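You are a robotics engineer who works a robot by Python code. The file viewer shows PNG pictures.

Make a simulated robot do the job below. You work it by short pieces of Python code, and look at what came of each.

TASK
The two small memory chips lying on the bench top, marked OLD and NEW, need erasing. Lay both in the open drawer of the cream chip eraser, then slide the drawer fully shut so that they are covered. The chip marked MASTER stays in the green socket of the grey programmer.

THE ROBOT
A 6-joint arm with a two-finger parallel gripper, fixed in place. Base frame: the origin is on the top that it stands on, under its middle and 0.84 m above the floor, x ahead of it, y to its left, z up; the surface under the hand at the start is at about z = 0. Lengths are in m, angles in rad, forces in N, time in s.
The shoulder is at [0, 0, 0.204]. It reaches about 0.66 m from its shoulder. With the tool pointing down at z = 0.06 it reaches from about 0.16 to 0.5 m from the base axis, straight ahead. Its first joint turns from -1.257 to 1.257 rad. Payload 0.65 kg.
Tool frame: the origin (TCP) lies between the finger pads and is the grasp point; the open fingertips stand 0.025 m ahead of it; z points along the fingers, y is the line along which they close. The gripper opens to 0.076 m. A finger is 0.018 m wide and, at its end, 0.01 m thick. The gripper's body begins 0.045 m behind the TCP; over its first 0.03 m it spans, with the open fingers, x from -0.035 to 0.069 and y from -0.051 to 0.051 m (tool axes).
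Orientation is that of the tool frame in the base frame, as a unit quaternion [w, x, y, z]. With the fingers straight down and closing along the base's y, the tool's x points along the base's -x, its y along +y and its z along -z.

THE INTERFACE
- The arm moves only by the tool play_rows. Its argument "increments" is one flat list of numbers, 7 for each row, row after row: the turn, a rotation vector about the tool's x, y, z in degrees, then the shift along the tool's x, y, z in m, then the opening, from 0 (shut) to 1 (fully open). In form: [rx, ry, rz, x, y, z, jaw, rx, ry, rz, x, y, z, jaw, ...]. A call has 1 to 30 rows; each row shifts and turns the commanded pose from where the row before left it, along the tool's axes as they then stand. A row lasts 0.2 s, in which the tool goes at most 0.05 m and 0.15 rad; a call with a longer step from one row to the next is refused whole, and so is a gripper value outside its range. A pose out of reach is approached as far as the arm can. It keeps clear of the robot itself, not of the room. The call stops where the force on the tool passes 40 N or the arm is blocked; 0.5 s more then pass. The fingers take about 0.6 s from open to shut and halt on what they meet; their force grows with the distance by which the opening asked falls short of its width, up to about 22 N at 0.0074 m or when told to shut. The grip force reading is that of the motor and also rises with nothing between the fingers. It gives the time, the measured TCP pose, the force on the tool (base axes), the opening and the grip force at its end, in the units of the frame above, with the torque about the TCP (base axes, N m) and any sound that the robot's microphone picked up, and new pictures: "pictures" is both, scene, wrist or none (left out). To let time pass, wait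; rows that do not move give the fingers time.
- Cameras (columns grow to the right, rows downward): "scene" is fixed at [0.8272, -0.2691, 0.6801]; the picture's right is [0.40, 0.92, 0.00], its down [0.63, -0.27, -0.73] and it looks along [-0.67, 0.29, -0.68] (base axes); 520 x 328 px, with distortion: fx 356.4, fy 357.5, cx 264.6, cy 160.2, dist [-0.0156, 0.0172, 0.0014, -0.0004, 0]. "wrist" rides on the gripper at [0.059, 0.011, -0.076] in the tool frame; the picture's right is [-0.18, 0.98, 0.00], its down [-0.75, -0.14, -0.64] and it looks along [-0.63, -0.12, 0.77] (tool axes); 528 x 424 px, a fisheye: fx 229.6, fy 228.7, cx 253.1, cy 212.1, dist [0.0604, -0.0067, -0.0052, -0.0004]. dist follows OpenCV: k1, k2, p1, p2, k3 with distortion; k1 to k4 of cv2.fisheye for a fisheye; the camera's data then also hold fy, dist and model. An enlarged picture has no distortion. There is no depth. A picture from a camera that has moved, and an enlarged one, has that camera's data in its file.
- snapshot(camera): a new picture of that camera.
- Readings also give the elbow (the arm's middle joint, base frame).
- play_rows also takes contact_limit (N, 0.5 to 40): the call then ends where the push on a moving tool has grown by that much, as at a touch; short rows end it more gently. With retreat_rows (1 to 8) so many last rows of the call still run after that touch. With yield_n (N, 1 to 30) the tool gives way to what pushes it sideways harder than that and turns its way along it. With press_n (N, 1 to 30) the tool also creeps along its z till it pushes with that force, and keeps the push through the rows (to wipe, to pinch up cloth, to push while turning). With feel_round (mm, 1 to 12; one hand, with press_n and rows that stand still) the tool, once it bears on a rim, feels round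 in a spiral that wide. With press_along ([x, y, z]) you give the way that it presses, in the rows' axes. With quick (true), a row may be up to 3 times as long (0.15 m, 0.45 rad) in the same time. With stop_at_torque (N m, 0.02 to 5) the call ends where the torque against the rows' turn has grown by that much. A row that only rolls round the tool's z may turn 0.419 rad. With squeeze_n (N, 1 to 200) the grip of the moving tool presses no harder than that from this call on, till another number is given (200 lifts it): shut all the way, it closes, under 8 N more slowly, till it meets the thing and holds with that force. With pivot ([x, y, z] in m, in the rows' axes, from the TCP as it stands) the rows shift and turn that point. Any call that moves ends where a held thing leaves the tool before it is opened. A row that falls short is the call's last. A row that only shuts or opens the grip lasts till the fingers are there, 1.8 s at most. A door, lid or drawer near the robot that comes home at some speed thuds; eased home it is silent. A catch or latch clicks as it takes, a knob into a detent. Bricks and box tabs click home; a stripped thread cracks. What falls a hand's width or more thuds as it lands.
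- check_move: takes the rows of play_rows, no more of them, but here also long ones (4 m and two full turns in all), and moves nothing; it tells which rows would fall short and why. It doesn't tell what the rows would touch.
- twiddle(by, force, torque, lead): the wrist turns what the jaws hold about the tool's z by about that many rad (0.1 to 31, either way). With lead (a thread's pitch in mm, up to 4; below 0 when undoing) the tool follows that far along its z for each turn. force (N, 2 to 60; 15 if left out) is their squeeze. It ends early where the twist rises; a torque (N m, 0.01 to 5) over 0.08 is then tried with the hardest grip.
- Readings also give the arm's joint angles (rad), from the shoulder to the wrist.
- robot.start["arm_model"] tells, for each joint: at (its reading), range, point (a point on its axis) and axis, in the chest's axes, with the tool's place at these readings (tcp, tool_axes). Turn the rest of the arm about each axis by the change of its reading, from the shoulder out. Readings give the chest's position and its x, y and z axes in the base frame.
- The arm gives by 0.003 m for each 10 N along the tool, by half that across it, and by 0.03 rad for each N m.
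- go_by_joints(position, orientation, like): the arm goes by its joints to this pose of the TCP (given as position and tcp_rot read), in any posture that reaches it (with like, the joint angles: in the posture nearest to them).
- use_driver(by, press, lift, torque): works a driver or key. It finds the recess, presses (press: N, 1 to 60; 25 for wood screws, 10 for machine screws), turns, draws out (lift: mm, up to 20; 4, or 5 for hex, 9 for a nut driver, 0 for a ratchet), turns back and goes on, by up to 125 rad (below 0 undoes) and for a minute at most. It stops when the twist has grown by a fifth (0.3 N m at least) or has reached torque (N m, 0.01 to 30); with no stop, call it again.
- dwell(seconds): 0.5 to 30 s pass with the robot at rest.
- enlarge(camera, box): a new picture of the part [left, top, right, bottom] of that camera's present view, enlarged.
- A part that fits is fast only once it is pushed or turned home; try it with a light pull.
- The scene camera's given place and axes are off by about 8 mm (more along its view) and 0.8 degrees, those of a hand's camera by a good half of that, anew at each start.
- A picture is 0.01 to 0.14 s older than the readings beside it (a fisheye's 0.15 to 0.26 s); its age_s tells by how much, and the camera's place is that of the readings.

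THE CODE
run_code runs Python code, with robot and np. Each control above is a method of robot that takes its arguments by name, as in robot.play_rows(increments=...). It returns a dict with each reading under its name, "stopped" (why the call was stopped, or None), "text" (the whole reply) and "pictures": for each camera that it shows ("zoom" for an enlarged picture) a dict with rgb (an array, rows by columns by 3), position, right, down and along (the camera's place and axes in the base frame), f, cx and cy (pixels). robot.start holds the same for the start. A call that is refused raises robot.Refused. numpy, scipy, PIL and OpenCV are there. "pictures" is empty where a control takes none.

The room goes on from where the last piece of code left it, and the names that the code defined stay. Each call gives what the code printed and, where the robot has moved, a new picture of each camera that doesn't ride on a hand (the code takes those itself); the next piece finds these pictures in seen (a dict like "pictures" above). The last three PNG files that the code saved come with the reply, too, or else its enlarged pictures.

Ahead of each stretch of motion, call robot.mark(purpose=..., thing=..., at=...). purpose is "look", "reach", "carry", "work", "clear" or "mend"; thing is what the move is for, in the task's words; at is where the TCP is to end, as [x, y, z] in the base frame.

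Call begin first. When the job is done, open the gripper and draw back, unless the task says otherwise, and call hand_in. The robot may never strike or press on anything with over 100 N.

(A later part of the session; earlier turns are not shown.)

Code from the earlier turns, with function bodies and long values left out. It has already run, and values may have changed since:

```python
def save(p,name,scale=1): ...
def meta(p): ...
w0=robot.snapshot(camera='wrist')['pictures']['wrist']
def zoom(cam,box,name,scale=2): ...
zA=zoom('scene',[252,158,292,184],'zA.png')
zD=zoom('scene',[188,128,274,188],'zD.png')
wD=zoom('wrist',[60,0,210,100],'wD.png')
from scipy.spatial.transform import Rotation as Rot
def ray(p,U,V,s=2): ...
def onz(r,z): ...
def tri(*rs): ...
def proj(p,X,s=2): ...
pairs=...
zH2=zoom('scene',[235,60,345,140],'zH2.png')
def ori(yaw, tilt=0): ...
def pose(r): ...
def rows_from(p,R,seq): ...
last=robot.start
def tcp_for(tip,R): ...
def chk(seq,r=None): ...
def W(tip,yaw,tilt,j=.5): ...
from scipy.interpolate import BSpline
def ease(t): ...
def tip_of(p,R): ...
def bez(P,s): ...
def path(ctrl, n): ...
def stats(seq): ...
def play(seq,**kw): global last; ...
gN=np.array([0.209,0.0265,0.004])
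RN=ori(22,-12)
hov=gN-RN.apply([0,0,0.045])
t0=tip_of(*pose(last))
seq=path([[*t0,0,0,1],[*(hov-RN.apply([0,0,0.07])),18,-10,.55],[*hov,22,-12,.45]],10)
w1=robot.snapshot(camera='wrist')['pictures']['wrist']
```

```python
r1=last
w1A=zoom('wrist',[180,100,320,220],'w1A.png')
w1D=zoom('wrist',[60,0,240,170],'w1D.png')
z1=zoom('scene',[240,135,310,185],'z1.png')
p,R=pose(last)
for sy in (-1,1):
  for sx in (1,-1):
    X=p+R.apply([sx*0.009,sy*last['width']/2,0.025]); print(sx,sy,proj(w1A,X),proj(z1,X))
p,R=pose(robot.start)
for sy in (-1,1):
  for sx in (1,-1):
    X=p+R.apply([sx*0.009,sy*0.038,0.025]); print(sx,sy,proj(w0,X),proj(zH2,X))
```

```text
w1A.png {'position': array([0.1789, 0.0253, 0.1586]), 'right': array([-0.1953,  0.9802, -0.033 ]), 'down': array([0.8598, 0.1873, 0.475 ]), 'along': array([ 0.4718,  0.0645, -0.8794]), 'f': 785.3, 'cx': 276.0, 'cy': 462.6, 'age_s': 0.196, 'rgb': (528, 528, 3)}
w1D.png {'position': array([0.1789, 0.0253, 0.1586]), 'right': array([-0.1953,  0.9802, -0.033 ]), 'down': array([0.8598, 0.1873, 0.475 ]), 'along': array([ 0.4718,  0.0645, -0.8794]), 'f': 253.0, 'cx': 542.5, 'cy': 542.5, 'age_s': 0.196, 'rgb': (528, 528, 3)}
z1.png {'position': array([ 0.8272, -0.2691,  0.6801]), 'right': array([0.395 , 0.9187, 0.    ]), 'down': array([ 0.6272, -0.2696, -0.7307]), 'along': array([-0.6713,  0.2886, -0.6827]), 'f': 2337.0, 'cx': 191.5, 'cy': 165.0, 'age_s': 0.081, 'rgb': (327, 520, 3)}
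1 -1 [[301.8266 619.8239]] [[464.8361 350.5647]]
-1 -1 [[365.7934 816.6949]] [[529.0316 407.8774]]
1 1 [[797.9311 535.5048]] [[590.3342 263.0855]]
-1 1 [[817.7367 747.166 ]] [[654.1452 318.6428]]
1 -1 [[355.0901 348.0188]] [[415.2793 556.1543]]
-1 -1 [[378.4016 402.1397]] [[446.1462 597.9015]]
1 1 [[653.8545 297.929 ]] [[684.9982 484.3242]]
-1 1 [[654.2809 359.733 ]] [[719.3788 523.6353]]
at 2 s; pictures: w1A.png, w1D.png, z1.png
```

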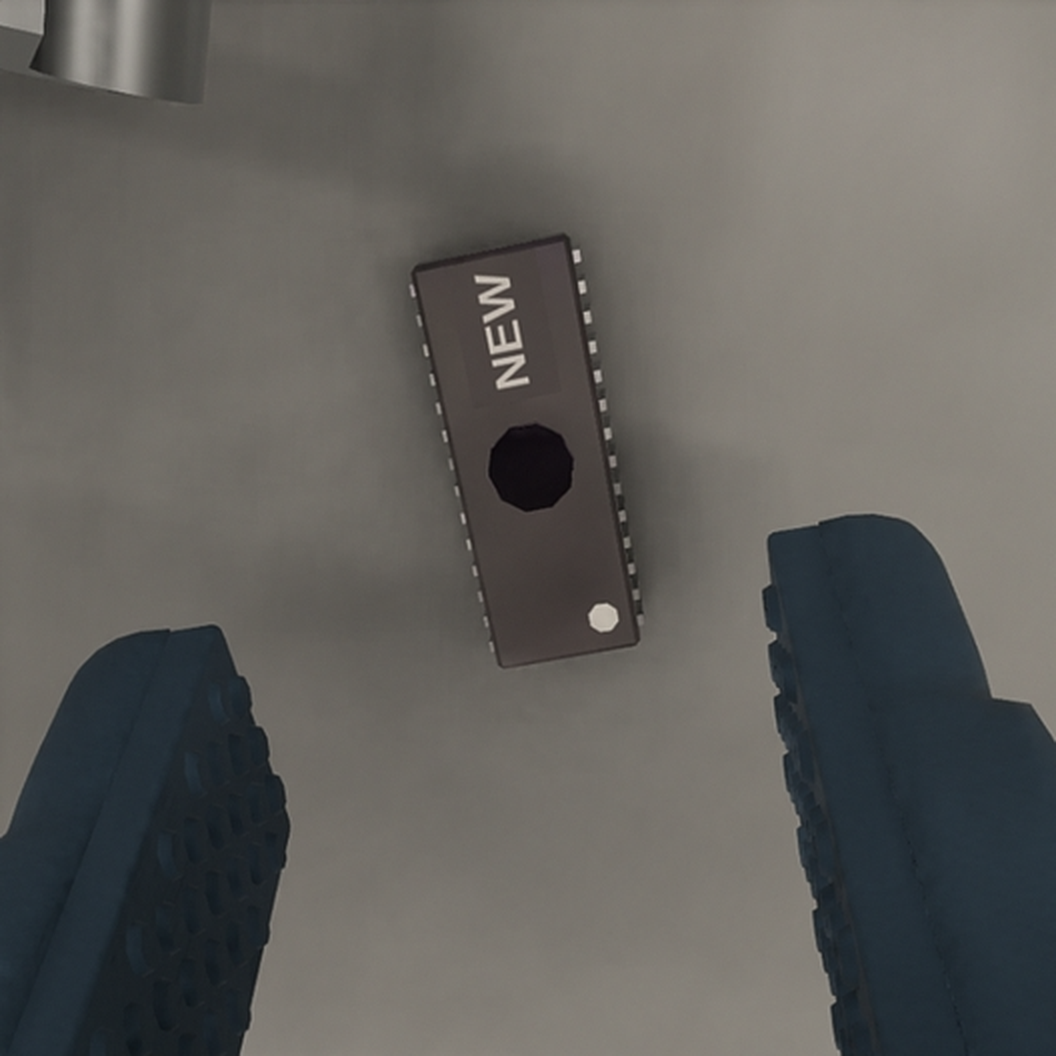

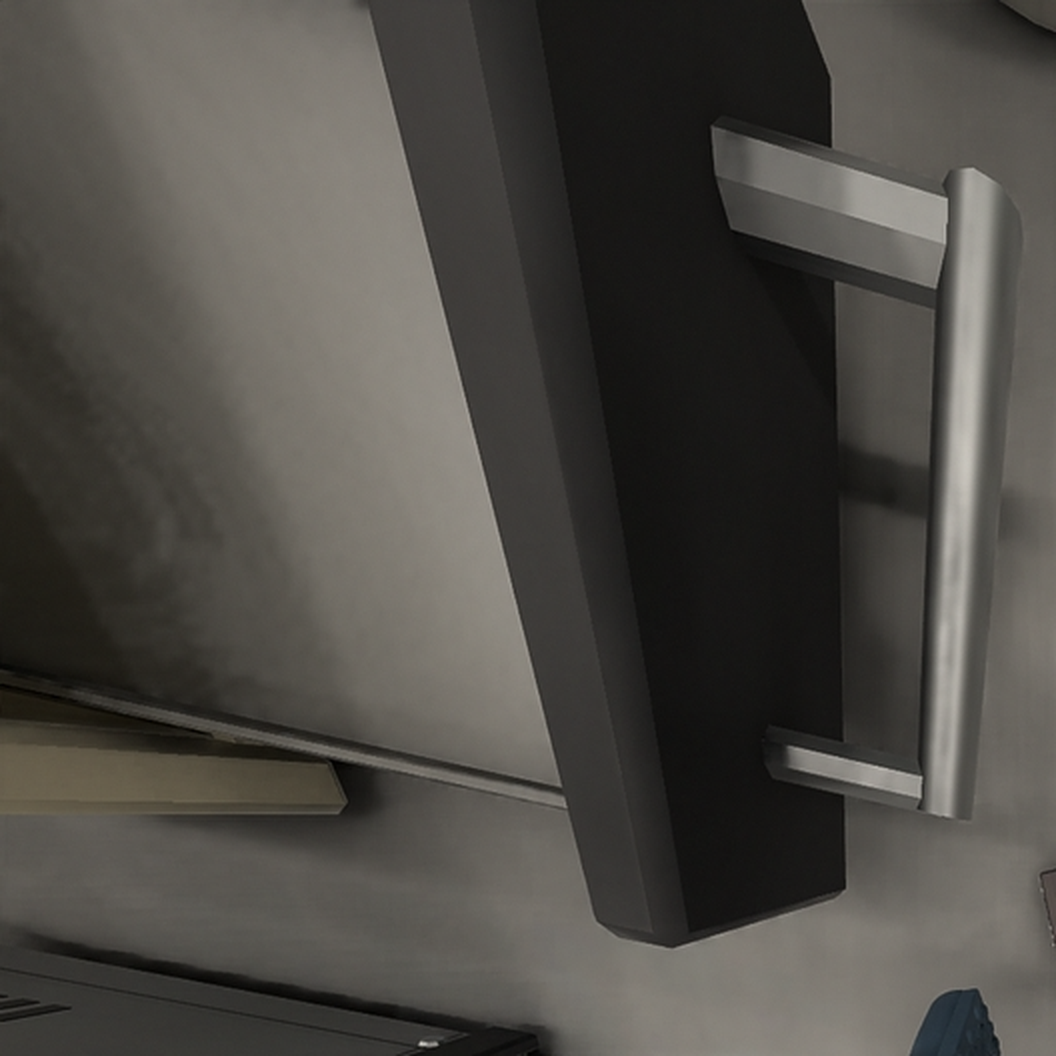

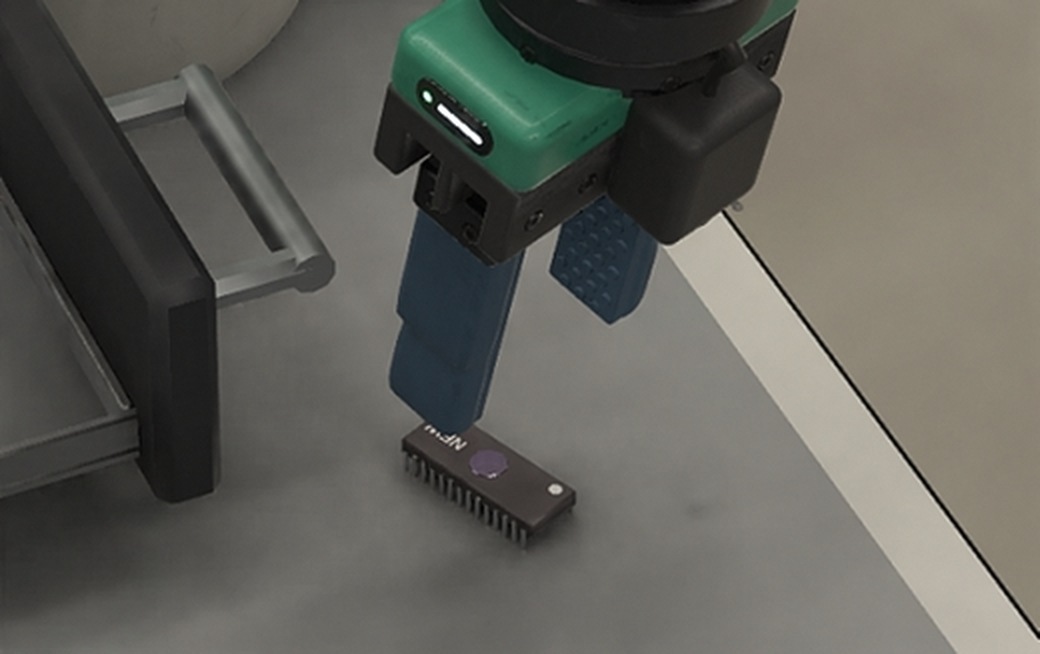

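```python
from scipy.optimize import least_squares
def isw(p): return abs(p['position'][0]-0.8272)>1e-3
def corr(p,c):
    e=c[6:12] if isw(p) else c[:6]
    M=np.stack([p['right'],p['down'],p['along']],1)
    M2=M@Rot.from_rotvec(e[3:]).as_matrix()
    q=dict(p); q['position']=np.array(p['position'])+M@e[:3]; q['right'],q['down'],q['along']=M2.T
    return q
obs={k:list(v) for k,v in pairs.items() if k not in('handle end+x','front top corner in','front bot corner')}
obs['NEW win'].append((w1A,531,467)); obs['NEW dot'].append((w1A,603,617))
obs['NEW c1'].append((w1A,413,271)); obs['NEW c2'].append((w1A,499,668)); obs['NEW c3'].append((w1A,638,644))
obs['NEW c4']=[(zA,456,206),(w1A,568,236)]
fing=[(w1A,r1,1,-1,218,625),(w1A,r1,1,1,768,534),(w1A,r1,-1,-1,290,822),(w0,robot.start,1,-1,338,354),(w0,robot.start,1,1,653,302),
(z1,r1,1,1,550,271),(z1,r1,-1,1,610,324),(zH2,robot.start,1,1,660,497),(zH2,robot.start,-1,1,695,535),(zH2,robot.start,-1,-1,416,609)]
def fit():
    global C,PT
    keys=list(obs)
    x0=np.r_[np.zeros(13),0.009,np.concatenate([tri(*[ray(*o) for o in obs[k]])[0] for k in keys])]
    def res(x):
        c=x[:12]; r=[c[:3]/[.005,.005,.008],c[3:6]/0.009,c[6:9]/0.003,c[9:12]/0.005,[x[12]/0.001]]
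        for i,k in enumerate(keys):
            X=x[14+3*i:17+3*i]
            for p,U,V in obs[k]:
                o,d=ray(corr(p,c),U,V); r.append(np.cross(X-o,d)/(0.0007 if isw(p) else 0.0005))
            if k[:3] in('NEW','OLD'): r.append([(X[2]-x[13])/0.0005])
            if k=='spot': r.append([X[2]/0.001])
        for p,rd,sx,sy,U,V in fing:
            pp,R=pose(rd); X=pp+R.apply([sx*0.009,sy*(rd['width']/2+x[12]),0.025])
            o,d=ray(corr(p,c),U,V); r.append(np.cross(X-o,d)/(0.0004 if isw(p) else 0.0008))
        return np.concatenate(r)
    s=least_squares(res,x0); C=s.x[:12]; PT={k:s.x[14+3*i:17+3*i] for i,k in enumerate(keys)}
    print('cost',s.cost,'max',abs(s.fun).max(),s.x[:14])
    for k in PT: print(k,PT[k])
fit()
def cr(p,U,V): return ray(corr(p,C),U,V)
for U,V in ((531,467),(413,271),(499,668),(638,644),(568,236)): print(onz(cr(w1A,U,V),0.0085))
print('pin bottom/ top',onz(cr(zA,604,478),0),onz(cr(zA,604,440),0.0065))
```

```text
cost 26.765330622720487 max 2.317105164118226 [-0.0011  0.0025 -0.0151  0.0051  0.0092 -0.002   0.0038 -0.0015  0.0038 -0.0019 -0.0017 -0.0076  0.0013  0.007 ]
NEW win [0.2113 0.0283 0.007 ]
NEW dot [0.2237 0.0378 0.0071]
NEW c1 [0.1972 0.0149 0.007 ]
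NEW c2 [0.2313 0.029  0.0068]
NEW c3 [0.2258 0.0416 0.0068]
OLD win [ 0.5457 -0.035   0.0072]
OLD dot [ 0.5605 -0.0403  0.0072]
OLD c1 [ 0.5266 -0.0305  0.007 ]
OLD c2 [ 0.5342 -0.0189  0.007 ]
OLD c3 [ 0.5649 -0.0397  0.007 ]
OLD c4 [ 0.557  -0.0511  0.0069]
spot [ 0.5341  0.0068 -0.0002]
eraser top [ 0.2046 -0.1669  0.1189]
screw [ 0.2202 -0.1952  0.1046]
NEW c4 [0.1919 0.0274 0.0068]
[0.2111 0.028  0.0085]
[0.1969 0.0147 0.0085]
[0.2305 0.0287 0.0085]
[0.2253 0.0413 0.0085]
[0.1914 0.0273 0.0085]
pin bottom/ top [0.2305 0.0277 0.    ] [0.2311 0.0272 0.0065]
at 2 s; pictures: none, as the robot has not moved
```

```python
gN=np.array([0.2108,0.028,0.0038]); RN=ori(22.5,-12)
t0=tip_of(*pose(last))
seq=path([[*t0,22,-12,.45],[*gN,22.5,-12,.45]],8)
robot.mark(purpose='reach',thing='chip marked NEW',at=[float(x) for x in tcp_for(gN,RN)])
play(seq,contact_limit=5)
w2A=zoom('wrist',[180,120,320,240],'w2A.png')
z2=zoom('scene',[245,145,305,190],'z2.png')
```

```text
time_s: 4.8
position: [0.2161, 0.0291, 0.0291]
tcp_rot: [-0.103, -0.196, 0.975, -0.022]
ft_force: [0.3, -0.9, -1.5]
moment: [0.01, 0.0, 0.02]
width: 0.0361
finger_force: 0.0
joint angles: [-0.173, 0.473, 0.0, 2.834, -0.049, 1.777, -0.229]
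elbow: [0.0896, 0.0156, 0.3813]
joints allow a turn about the tool's z of: [3.142, -2.618]
chest position: [-0.0004, 0.0003, 0.2041]
chest axes: [[1.0, 0.0, 0.0], [0.0, 1.0, 0.0], [0.0, 0.0, 1.0]]
tip [0.2113 0.027  0.0047] err [ 0.0005 -0.0009  0.0008] [-0.1681  0.0274  0.2481]
w2A.png {'position': array([0.1729, 0.0227, 0.1162]), 'right': array([-0.2122,  0.9764, -0.0388]), 'down': array([0.8579, 0.2051, 0.4711]), 'along': array([ 0.4679,  0.0667, -0.8813]), 'f': 804.6, 'cx': 276.4, 'cy': 387.8, 'age_s': 0.207, 'rgb': (528, 528, 3)}
z2.png {'position': array([ 0.8272, -0.2691,  0.6801]), 'right': array([0.395 , 0.9187, 0.    ]), 'down': array([ 0.6272, -0.2696, -0.7307]), 'along': array([-0.6713,  0.2886, -0.6827]), 'f': 2600.0, 'cx': 184.1, 'cy': 110.5, 'age_s': 0.092, 'rgb': (327, 520, 3)}
at 5 s; pictures: scene, w2A.png, z2.png
```

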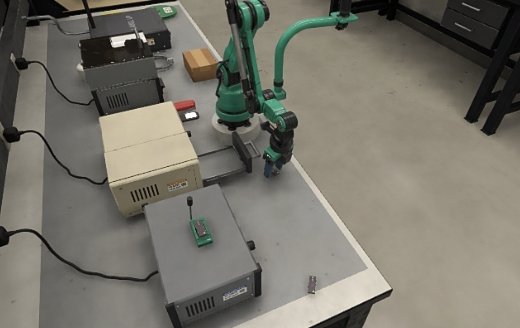

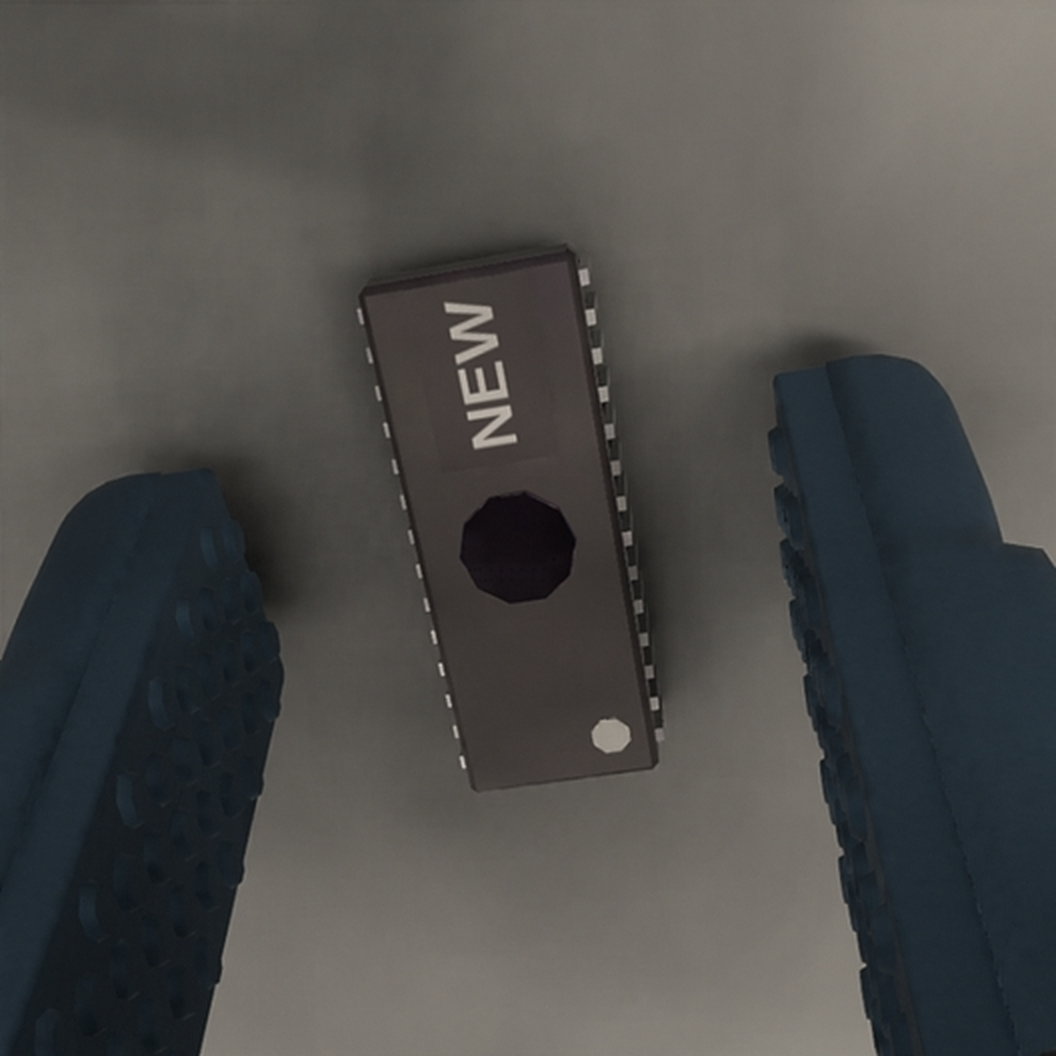

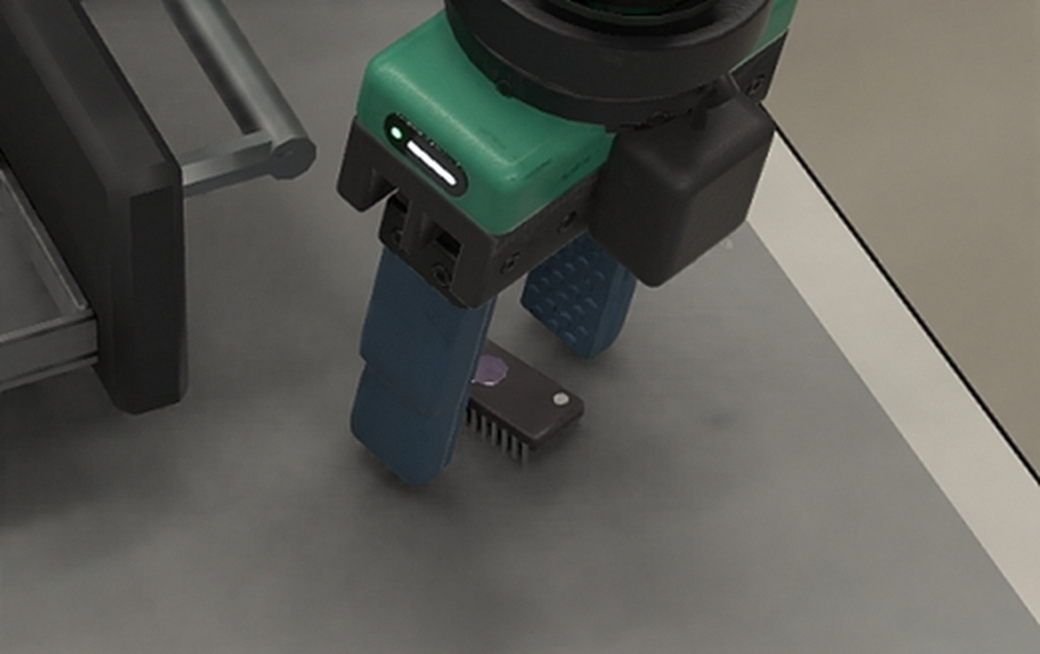

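```python
r2=last
t0=tip_of(*pose(last))
g=t0+[-0.0002,0.0006,-0.0013]
p,R=pose(last)
seq=[(tcp_for(g,R),R,0.3),(tcp_for(g,R),R,0.0),(tcp_for(g,R),R,0.0)]
play(seq,squeeze_n=10)
w3A=zoom('wrist',[180,120,320,240],'w3A.png')
for k,uv in {'NEW win':(518,547),'NEW dot':(611,735),'NEW c1':(361,293),'NEW c2':(473,792),'NEW c3':(657,768),'NEW c4':(574,257)}.items(): obs[k].append((w2A,*uv))
obs['post+x root']=[(wD,921,415),(w1D,764,740)]
obs['prog screw']=[(wD,696,880),(w1D,428,1044)]
obs['front top outer corner']=[(wD,920,535),(w1D,652,932),(zD,735,322)]
fit()
print('handle +x',tri(cr(zD,832,303),cr(w1D,946,815),cr(wD,1022,418)))
print('handle -x',tri(cr(zD,733,145),cr(w1D,983,205)))
print('wall+x top at front',[ (z,onz(cr(zD,680,420),z),onz(cr(zD,210,567),z),onz(cr(w1D,562,790),z),onz(cr(wD,885,537),z),onz(cr(wD,590,627),z)) for z in (0.03,0.035,0.04)])
for z in (0.018,0.022,0.026,0.03,0.035): print(z,'far floor',onz(cr(zD,540,217),z),onz(cr(zD,165,320),z),onz(cr(wD,720,22),z),onz(cr(wD,295,208),z),'far top',onz(cr(zD,540,190),z),onz(cr(zD,150,297),z))
```

```text
time_s: 6.6
position: [0.2159, 0.0295, 0.0275]
tcp_rot: [-0.103, -0.195, 0.975, -0.022]
ft_force: [0.7, 0.7, -0.1]
mean force: [0.26, 0.32, 0.28]
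moment: [-0.02, 0.0, -0.02]
width: 0.0147
finger_force: 8.3
joint angles: [-0.176, 0.482, 0.0, 2.847, -0.049, 1.777, -0.225]
elbow: [0.0911, 0.0161, 0.3826]
joints allow a turn about the tool's z of: [3.142, -2.793]
chest position: [-0.0004, 0.0003, 0.2041]
chest axes: [[1.0, 0.0, 0.0], [0.0, 1.0, 0.0], [0.0, 0.0, 1.0]]
tip [0.2111 0.0274 0.0031] err [ 0.     -0.0002 -0.0003] [-0.0118 -0.0025 -0.1117]
w3A.png {'position': array([0.1726, 0.0239, 0.1139]), 'right': array([-0.2138,  0.976 , -0.0409]), 'down': array([0.8574, 0.2074, 0.4709]), 'along': array([ 0.4682,  0.0657, -0.8812]), 'f': 804.6, 'cx': 276.4, 'cy': 387.8, 'age_s': 0.195, 'rgb': (528, 528, 3)}
cost 684.7065638907073 max 19.885146546866352 [-0.0054  0.0075 -0.026   0.0098  0.0141 -0.0059  0.0035 -0.0023  0.0016 -0.0119  0.0001  0.0045  0.0018  0.0066]
NEW win [0.212  0.0291 0.0065]
NEW dot [0.2247 0.0387 0.0067]
NEW c1 [0.1975 0.0157 0.0064]
NEW c2 [0.2322 0.0297 0.0063]
NEW c3 [0.2269 0.0425 0.0064]
OLD win [ 0.5506 -0.0359  0.0069]
OLD dot [ 0.5656 -0.0412  0.0069]
OLD c1 [ 0.5312 -0.0311  0.0066]
OLD c2 [ 0.539  -0.0194  0.0066]
OLD c3 [ 0.57   -0.0406  0.0067]
OLD c4 [ 0.5621 -0.0522  0.0066]
spot [ 0.539   0.0064 -0.0002]
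eraser top [ 0.202  -0.1685  0.115 ]
screw [ 0.2179 -0.1972  0.1003]
NEW c4 [0.1919 0.0279 0.0063]
post+x root [ 0.18   -0.0279  0.0553]
prog screw [ 0.2956 -0.2204 -0.0054]
front top outer corner [ 0.2086 -0.035   0.0754]
handle +x (array([0.1851, 0.001 , 0.0483]), [0.0003, 0.0016, 0.0019])
handle -x (array([0.1172, 0.0008, 0.0484]), [0.001, 0.001])
wall+x top at front [(0.03, array([ 0.1914, -0.0426,  0.03  ]), array([ 0.1954, -0.1634,  0.03  ]), array([ 0.1972, -0.0897,  0.03  ]), array([ 0.1968, -0.0579,  0.03  ]), array([ 0.1967, -0.1838,  0.03  ])), (0.035, array([ 0.1963, -0.0444,  0.035 ]), array([ 0.2003, -0.1643,  0.035 ]), array([ 0.1964, -0.085 ,  0.035 ]), array([ 0.1979, -0.0564,  0.035 ]), array([ 0.1978, -0.1802,  0.035 ])), (0.04, array([ 0.2013, -0.0463,  0.04  ]), array([ 0.2052, -0.1652,  0.04  ]), array([ 0.1956, -0.0803,  0.04  ]), array([ 0.1989, -0.0548,  0.04  ]), array([ 0.1988, -0.1766,  0.04  ]))]
0.018 far floor [ 0.0921 -0.044   0.018 ] [ 0.0933 -0.1467  0.018 ] [ 0.1015 -0.0576  0.018 ] [ 0.101 -0.202  0.018] far top [ 0.0816 -0.0402  0.018 ] [ 0.0832 -0.1479  0.018 ]
0.022 far floor [ 0.0966 -0.0454  0.022 ] [ 0.0978 -0.1476  0.022 ] [ 0.1035 -0.0565  0.022 ] [ 0.103 -0.199  0.022] far top [ 0.0862 -0.0416  0.022 ] [ 0.0877 -0.1487  0.022 ]
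0.026 far floor [ 0.1011 -0.0468  0.026 ] [ 0.1023 -0.1484  0.026 ] [ 0.1055 -0.0553  0.026 ] [ 0.105 -0.196  0.026] far top [ 0.0907 -0.0431  0.026 ] [ 0.0923 -0.1495  0.026 ]
0.03 far floor [ 0.1055 -0.0482  0.03  ] [ 0.1067 -0.1492  0.03  ] [ 0.1075 -0.0541  0.03  ] [ 0.1071 -0.1929  0.03  ] far top [ 0.0953 -0.0445  0.03  ] [ 0.0968 -0.1503  0.03  ]
0.035 far floor [ 0.1111 -0.05    0.035 ] [ 0.1123 -0.1502  0.035 ] [ 0.1101 -0.0527  0.035 ] [ 0.1096 -0.1892  0.035 ] far top [ 0.1009 -0.0463  0.035 ] [ 0.1025 -0.1513  0.035 ]
at 7 s; pictures: scene, w3A.png
```

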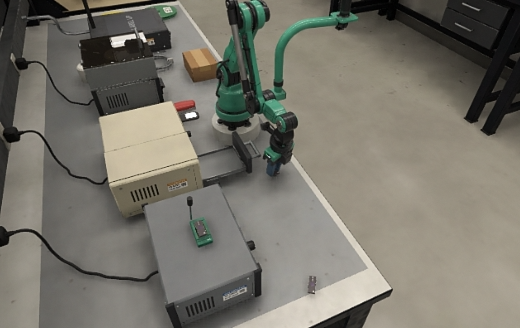

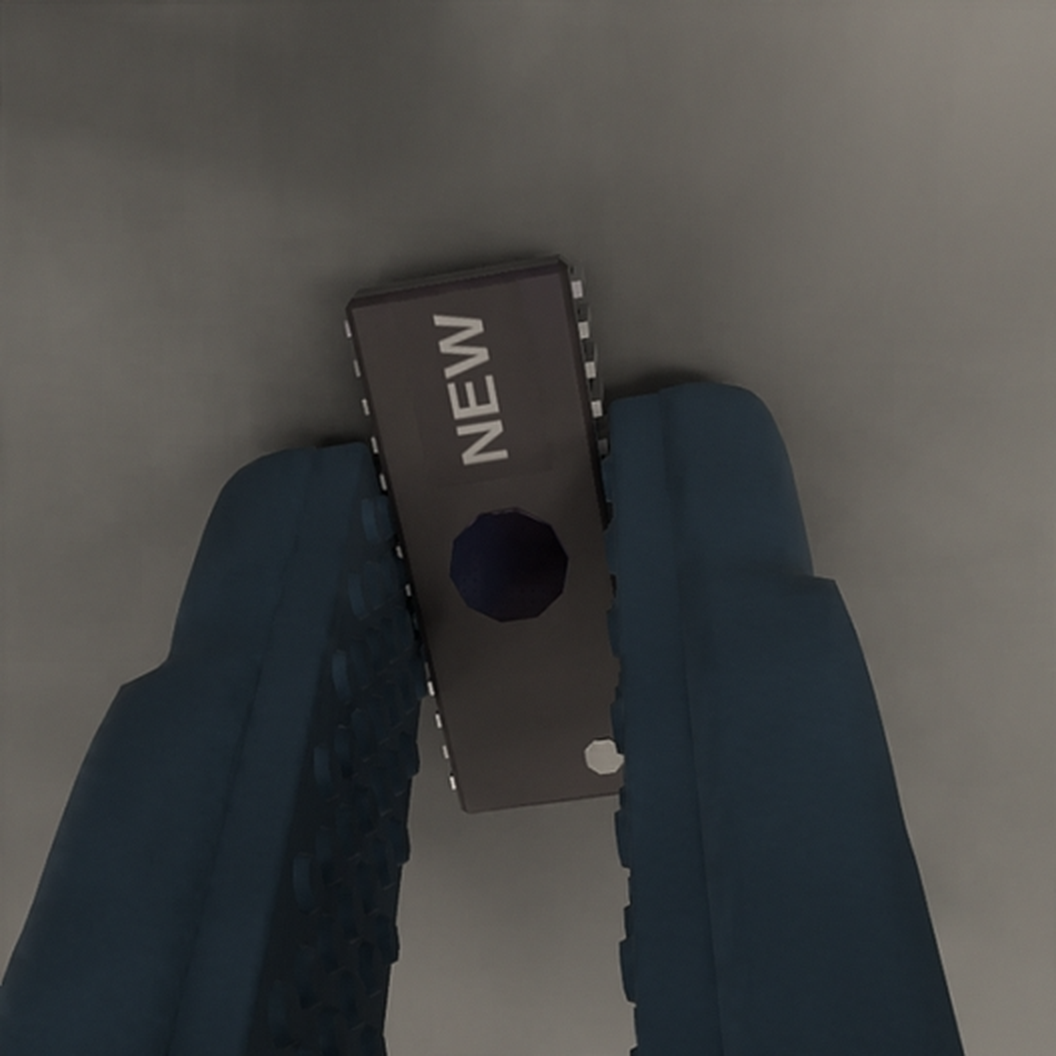

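```python
for k in ('prog screw','post+x root','front top outer corner'): obs.pop(k)
fit()
print('handle +x',tri(cr(zD,832,303),cr(w1D,946,815),cr(wD,1022,418)))
print('handle -x',tri(cr(zD,733,145),cr(w1D,983,205)))
print('front top',tri(cr(wD,920,535),cr(w1D,652,932),cr(zD,735,322)))
for z in (0.03,0.035,0.04): print(z,onz(cr(zD,680,420),z),onz(cr(zD,210,567),z),onz(cr(w1D,562,790),z),onz(cr(wD,885,537),z),onz(cr(wD,590,627),z))
for z in (0.022,0.026,0.03,0.035): print(z,'far floor',onz(cr(zD,540,217),z),onz(cr(zD,165,320),z),onz(cr(wD,720,22),z),onz(cr(wD,295,208),z),'far top',onz(cr(zD,540,190),z),onz(cr(zD,150,297),z))
t0=tip_of(*pose(last))
ctrl=[[*t0,22.5,-12,0],[0.216,0.028,0.05,15,-12,0],[0.21,0.015,0.11,-15,-12,0],[0.17,-0.05,0.12,-52,-12,0],[0.134,-0.098,0.105,-84,-12,0],[0.132,-0.099,0.058,-90,-12,0]]
seq=path(ctrl,22); print(stats(seq),chk(seq))
for s in seq: print(tip_of(s[0],s[1]))
```

```text
cost 27.206402065759157 max 2.3404237175323437 [-0.001   0.0024 -0.0147  0.005   0.0091 -0.0012  0.0039 -0.0016  0.0039 -0.0021 -0.0026 -0.0079  0.0012  0.0072]
NEW win [0.2114 0.0281 0.0072]
NEW dot [0.2239 0.0377 0.0073]
NEW c1 [0.1972 0.0148 0.0071]
NEW c2 [0.2313 0.0288 0.0069]
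NEW c3 [0.2259 0.0414 0.007 ]
OLD win [ 0.5456 -0.0353  0.0074]
OLD dot [ 0.5603 -0.0405  0.0074]
OLD c1 [ 0.5265 -0.0307  0.0072]
OLD c2 [ 0.5341 -0.0191  0.0071]
OLD c3 [ 0.5647 -0.0399  0.0072]
OLD c4 [ 0.5569 -0.0514  0.0071]
spot [ 0.534   0.0065 -0.0001]
eraser top [ 0.2047 -0.1669  0.1191]
screw [ 0.2202 -0.1952  0.1048]
NEW c4 [0.192  0.0273 0.007 ]
handle +x (array([0.1854, 0.0001, 0.0495]), [0.0002, 0.0002, 0.0001])
handle -x (array([0.1191, 0.0003, 0.0495]), [0.0007, 0.0007])
front top (array([ 0.2088, -0.0352,  0.0767]), [0.0008, 0.0009, 0.0014])
0.03 [ 0.1902 -0.0421  0.03  ] [ 0.1933 -0.1614  0.03  ] [ 0.1988 -0.0894  0.03  ] [ 0.1961 -0.0608  0.03  ] [ 0.1968 -0.1876  0.03  ]
0.035 [ 0.1952 -0.0439  0.035 ] [ 0.1982 -0.1623  0.035 ] [ 0.198  -0.0846  0.035 ] [ 0.1972 -0.0592  0.035 ] [ 0.1979 -0.1839  0.035 ]
0.04 [ 0.2001 -0.0456  0.04  ] [ 0.2031 -0.1632  0.04  ] [ 0.1972 -0.0799  0.04  ] [ 0.1983 -0.0576  0.04  ] [ 0.199  -0.1802  0.04  ]
0.022 far floor [ 0.0966 -0.0449  0.022 ] [ 0.0969 -0.1459  0.022 ] [ 0.1021 -0.0605  0.022 ] [ 0.1021 -0.2045  0.022 ] far top [ 0.0863 -0.0412  0.022 ] [ 0.0869 -0.147   0.022 ]
0.026 far floor [ 0.101  -0.0463  0.026 ] [ 0.1013 -0.1467  0.026 ] [ 0.1041 -0.0593  0.026 ] [ 0.1042 -0.2014  0.026 ] far top [ 0.0908 -0.0426  0.026 ] [ 0.0914 -0.1478  0.026 ]
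0.03 far floor [ 0.1055 -0.0477  0.03  ] [ 0.1058 -0.1474  0.03  ] [ 0.1062 -0.058   0.03  ] [ 0.1063 -0.1983  0.03  ] far top [ 0.0953 -0.0441  0.03  ] [ 0.0959 -0.1485  0.03  ]
0.035 far floor [ 0.111  -0.0494  0.035 ] [ 0.1113 -0.1484  0.035 ] [ 0.1088 -0.0565  0.035 ] [ 0.1089 -0.1944  0.035 ] far top [ 0.101  -0.0458  0.035 ] [ 0.1016 -0.1495  0.035 ]
max turn 0.144 rad, max step 0.017 every row is in reach
[0.2113 0.0274 0.0056]
[0.212  0.0274 0.0126]
[0.2128 0.0272 0.0233]
[0.2134 0.0264 0.0365]
[0.2134 0.0248 0.0509]
[0.2125 0.0219 0.0655]
[0.2105 0.0175 0.0793]
[0.2071 0.0114 0.0914]
[0.2024 0.0032 0.1011]
[ 0.1963 -0.0069  0.1082]
[ 0.1891 -0.0186  0.1127]
[ 0.1809 -0.0314  0.1148]
[ 0.1721 -0.0447  0.115 ]
[ 0.163  -0.0579  0.1138]
[ 0.1543 -0.0702  0.1108]
[ 0.1467 -0.0806  0.1053]
[ 0.1407 -0.0886  0.0973]
[ 0.1365 -0.0939  0.0874]
[ 0.134  -0.097   0.0768]
[ 0.1326 -0.0985  0.0673]
[ 0.1321 -0.0989  0.0605]
[ 0.132 -0.099  0.058]
at 7 s; pictures: scene
```

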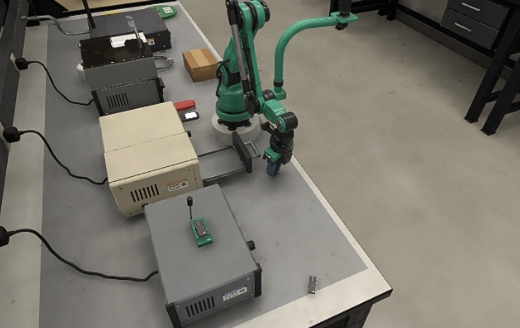

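```python
robot.mark(purpose='carry',thing='chip marked NEW',at=[float(x) for x in tcp_for([0.132,-0.099,0.034],ori(-90,-12))])
play(seq)
r4=last
w4=robot.snapshot(camera='wrist')['pictures']['wrist']; save(w4,'w4.png',2)
z4=zoom('scene',[170,110,280,190],'z4.png')
w4A=zoom('wrist',[180,120,320,240],'w4A.png')
```

```text
time_s: 11.3
position: [0.1327, -0.1034, 0.0836]
tcp_rot: [-0.075, 0.702, 0.705, 0.073]
ft_force: [0.3, -0.2, 0.8]
moment: [0.01, -0.02, -0.02]
width: 0.0146
finger_force: 8.1
joint angles: [0.808, -0.178, 0.0, 2.456, 0.145, 1.723, 0.77]
elbow: [-0.024, 0.0256, 0.4024]
joints allow a turn about the tool's z of: [2.094, -3.665]
chest position: [-0.0004, 0.0003, 0.2041]
chest axes: [[1.0, 0.0, 0.0], [0.0, 1.0, 0.0], [0.0, 0.0, 1.0]]
tip [ 0.1326 -0.0982  0.0591] err [0.0007 0.0008 0.0011] [0.0095 0.1357 0.2586]
z4.png {'position': array([ 0.8272, -0.2691,  0.6801]), 'right': array([0.395 , 0.9187, 0.    ]), 'down': array([ 0.6272, -0.2696, -0.7307]), 'along': array([-0.6713,  0.2886, -0.6827]), 'f': 1460.3, 'cx': 422.4, 'cy': 205.5, 'age_s': 0.119, 'rgb': (327, 520, 3)}
w4A.png {'position': array([ 0.1423, -0.0614,  0.1712]), 'right': array([ 0.9838, -0.1751, -0.0387]), 'down': array([-0.1363, -0.8706,  0.4726]), 'along': array([-0.1164, -0.4597, -0.8804]), 'f': 804.6, 'cx': 276.4, 'cy': 387.8, 'age_s': 0.2, 'rgb': (528, 528, 3)}
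at 11 s; pictures: scene, w4.png, z4.png, w4A.png
```

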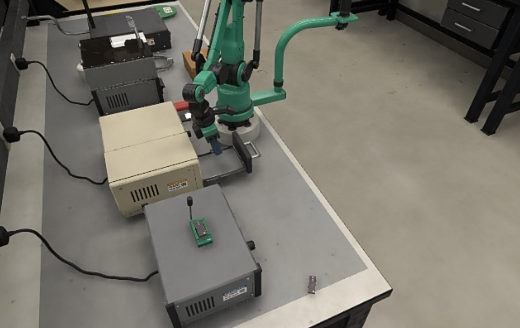

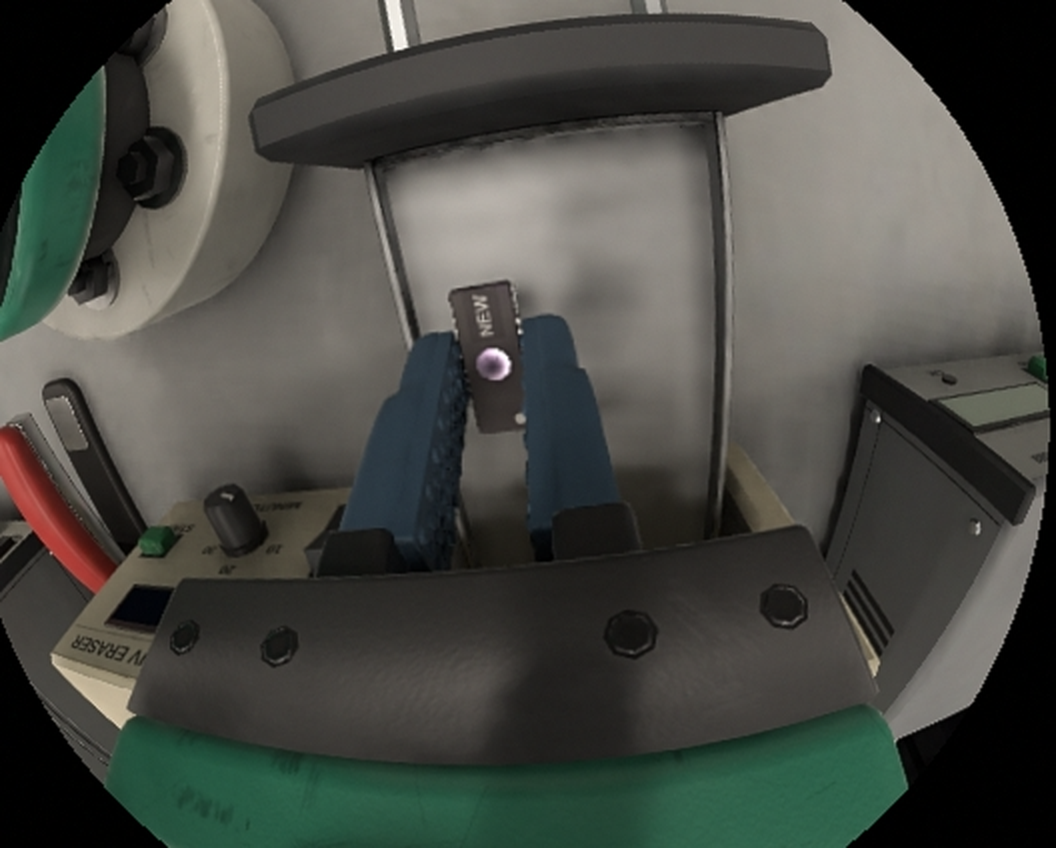

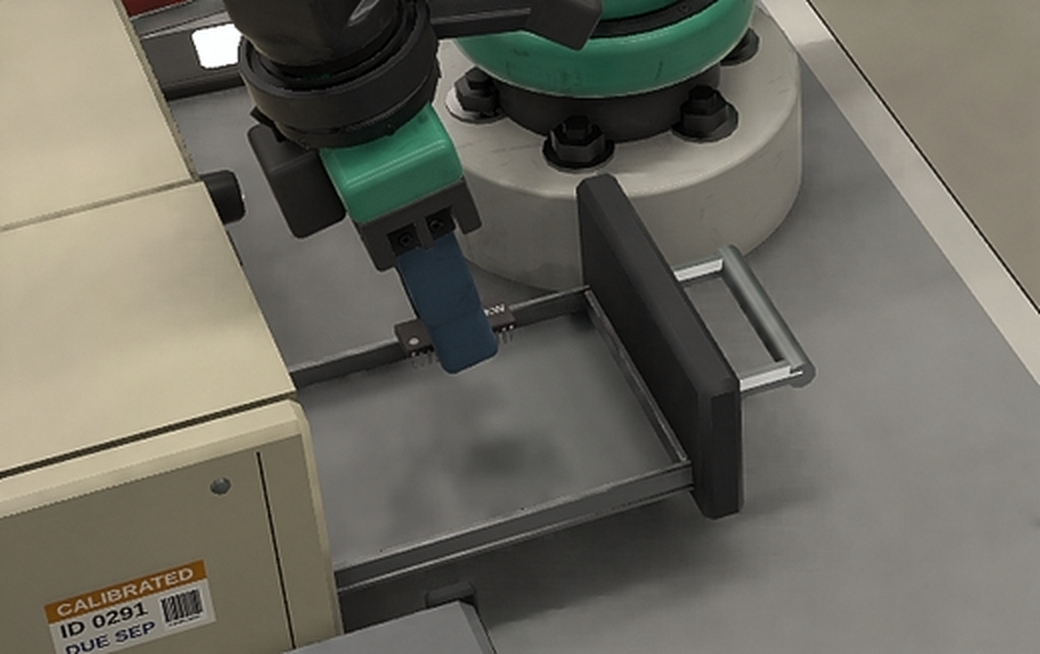

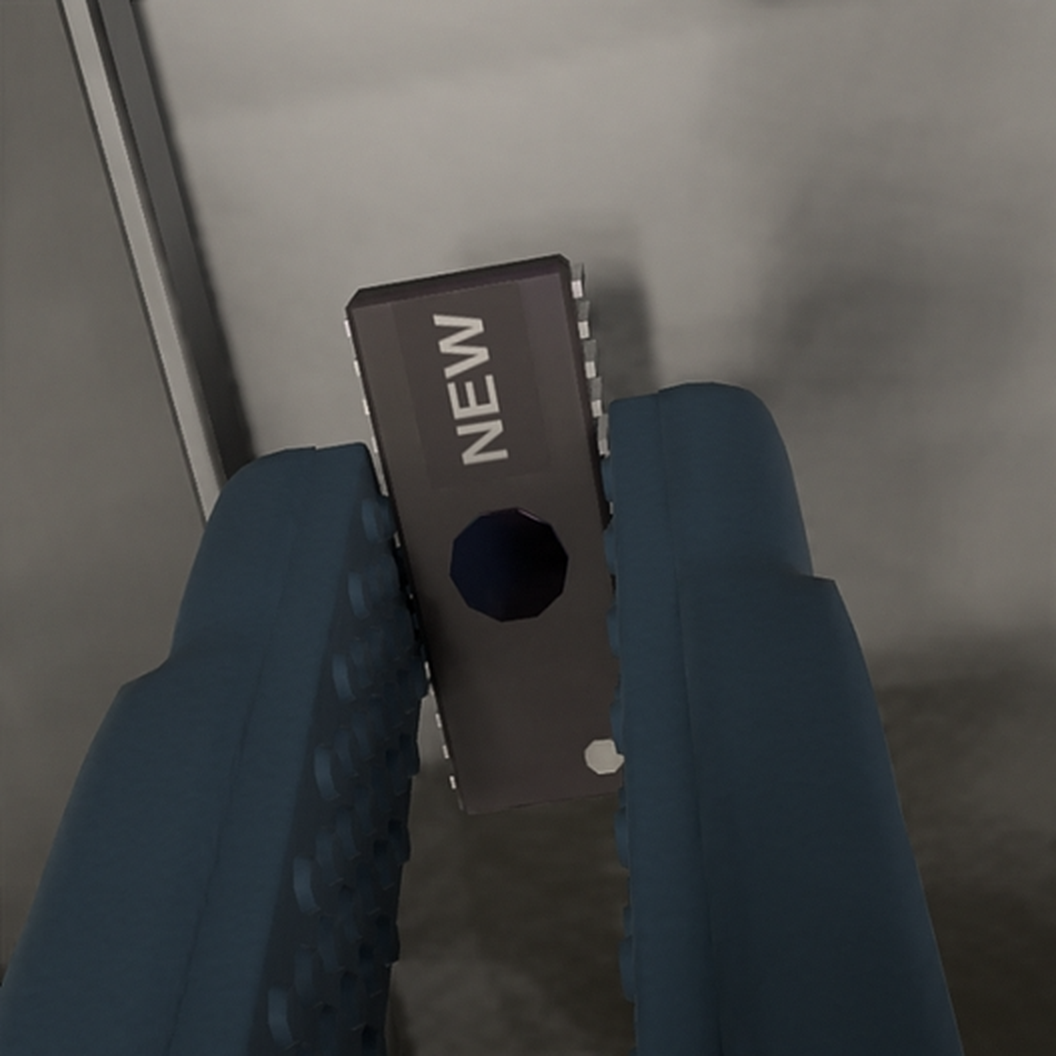

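```python
w4D=zoom('wrist',[170,40,380,140],'w4D.png')
zD2=zoom('scene',[222,142,254,178],'zD2.png')
for z in (0.024,0.027,0.03,0.033): print(z,onz(cr(w4A,137,0),z),onz(cr(w4A,253,450),z),onz(cr(zD,540,217),z),onz(cr(zD,165,320),z))
for z in (0.034,0.037,0.04): print(z,onz(cr(w4A,95,0),z),onz(cr(w4A,222,485),z),onz(cr(zD,540,193),z),onz(cr(w4,722,300),z))
```

```text
w4D.png {'position': array([ 0.1423, -0.0614,  0.1712]), 'right': array([ 0.9838, -0.1751, -0.0387]), 'down': array([-0.1363, -0.8706,  0.4726]), 'along': array([-0.1164, -0.4597, -0.8804]), 'f': 442.4, 'cx': 200.0, 'cy': 558.8, 'age_s': 0.2, 'rgb': (528, 528, 3)}
zD2.png {'position': array([ 0.8272, -0.2691,  0.6801]), 'right': array([0.395 , 0.9187, 0.    ]), 'down': array([ 0.6272, -0.2696, -0.7307]), 'along': array([-0.6713,  0.2886, -0.6827]), 'f': 3254.6, 'cx': 503.0, 'cy': 165.5, 'age_s': 0.119, 'rgb': (327, 520, 3)}
0.024 [ 0.1053 -0.0621  0.024 ] [ 0.105  -0.0999  0.024 ] [ 0.0988 -0.0456  0.024 ] [ 0.0991 -0.1463  0.024 ]
0.027 [ 0.1061 -0.0621  0.027 ] [ 0.1059 -0.0991  0.027 ] [ 0.1021 -0.0467  0.027 ] [ 0.1024 -0.1468  0.027 ]
0.03 [ 0.107  -0.0621  0.03  ] [ 0.1067 -0.0983  0.03  ] [ 0.1055 -0.0477  0.03  ] [ 0.1058 -0.1474  0.03  ]
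0.033 [ 0.1078 -0.0622  0.033 ] [ 0.1076 -0.0975  0.033 ] [ 0.1088 -0.0487  0.033 ] [ 0.1091 -0.148   0.033 ]
0.034 [ 0.105  -0.0616  0.034 ] [ 0.1044 -0.0998  0.034 ] [ 0.101  -0.0459  0.034 ] [ 0.1996 -0.0993  0.034 ]
0.037 [ 0.1059 -0.0616  0.037 ] [ 0.1053 -0.099   0.037 ] [ 0.1043 -0.0469  0.037 ] [ 0.1984 -0.0985  0.037 ]
0.04 [ 0.1068 -0.0617  0.04  ] [ 0.1063 -0.0982  0.04  ] [ 0.1077 -0.048   0.04  ] [ 0.1972 -0.0976  0.04  ]
at 11 s; pictures: w4D.png, zD2.png
```

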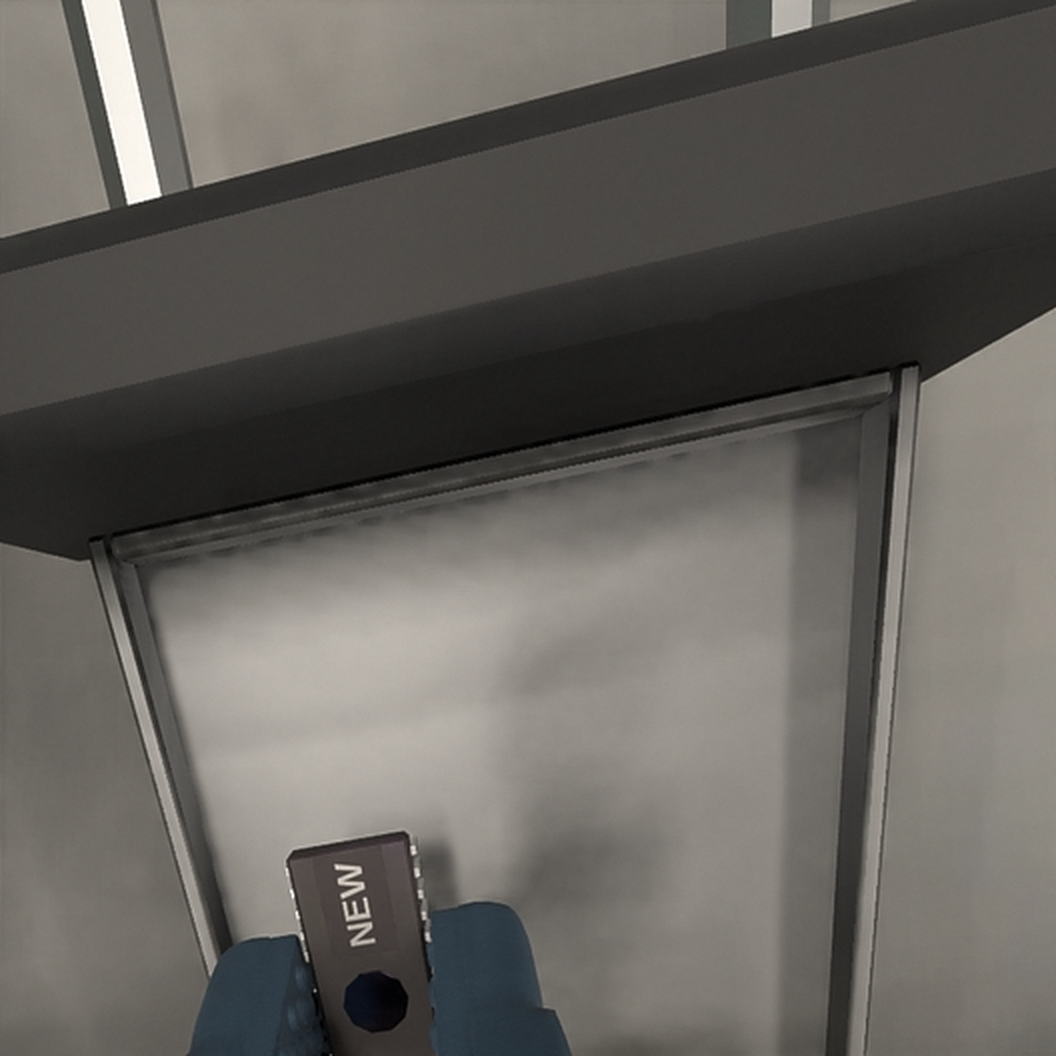

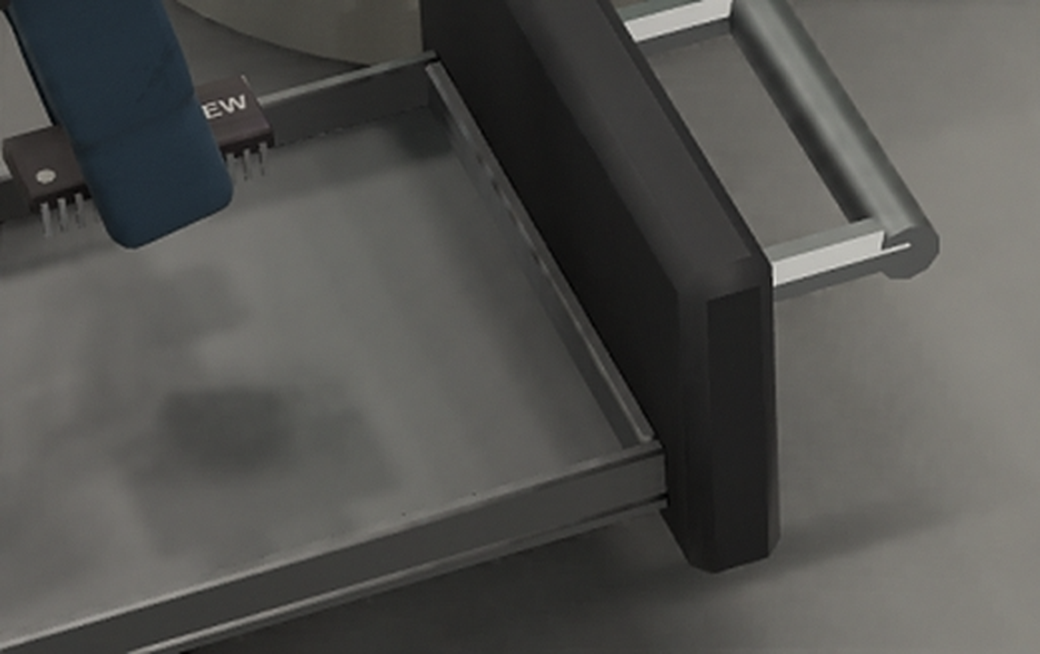

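```python
t0=tip_of(*pose(last))
seq=path([[*t0,-90,-12,0],[0.1325,-0.098,0.0325,-90,-12,0]],8)
play(seq,contact_limit=3)
z5=zoom('scene',[195,135,245,175],'z5.png')
w5A=zoom('wrist',[180,120,320,240],'w5A.png')
```

```text
time_s: 13.4
position: [0.1328, -0.103, 0.0592]
tcp_rot: [-0.075, 0.701, 0.705, 0.074]
ft_force: [0.4, -0.6, 1.4]
moment: [0.0, -0.03, 0.02]
width: 0.0146
finger_force: 8.5
joint angles: [0.808, 0.044, 0.0, 2.719, 0.145, 1.724, 0.77]
elbow: [0.0078, -0.0059, 0.403]
joints allow a turn about the tool's z of: [2.094, -3.665]
chest position: [-0.0004, 0.0003, 0.2041]
chest axes: [[1.0, 0.0, 0.0], [0.0, 1.0, 0.0], [0.0, 0.0, 1.0]]
stopped in row 8: the force on the tool changed by as much as was asked; the commanded pose now lies on the row's line, as far along as the tool got
tip [ 0.1327 -0.0978  0.0348] err [0.0003 0.0002 0.0022] [0.0986 0.0467 0.3309]
z5.png {'position': array([ 0.8272, -0.2691,  0.6801]), 'right': array([0.395 , 0.9187, 0.    ]), 'down': array([ 0.6272, -0.2696, -0.7307]), 'along': array([-0.6713,  0.2886, -0.6827]), 'f': 2923.7, 'cx': 626.0, 'cy': 206.4, 'age_s': 0.063, 'rgb': (327, 520, 3)}
w5A.png {'position': array([ 0.1426, -0.0629,  0.1475]), 'right': array([ 0.9834, -0.177 , -0.0395]), 'down': array([-0.138 , -0.8715,  0.4706]), 'along': array([-0.1177, -0.4573, -0.8815]), 'f': 804.6, 'cx': 276.4, 'cy': 387.8, 'age_s': 0.211, 'rgb': (528, 528, 3)}
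at 13 s; pictures: scene, z5.png, w5A.png
```

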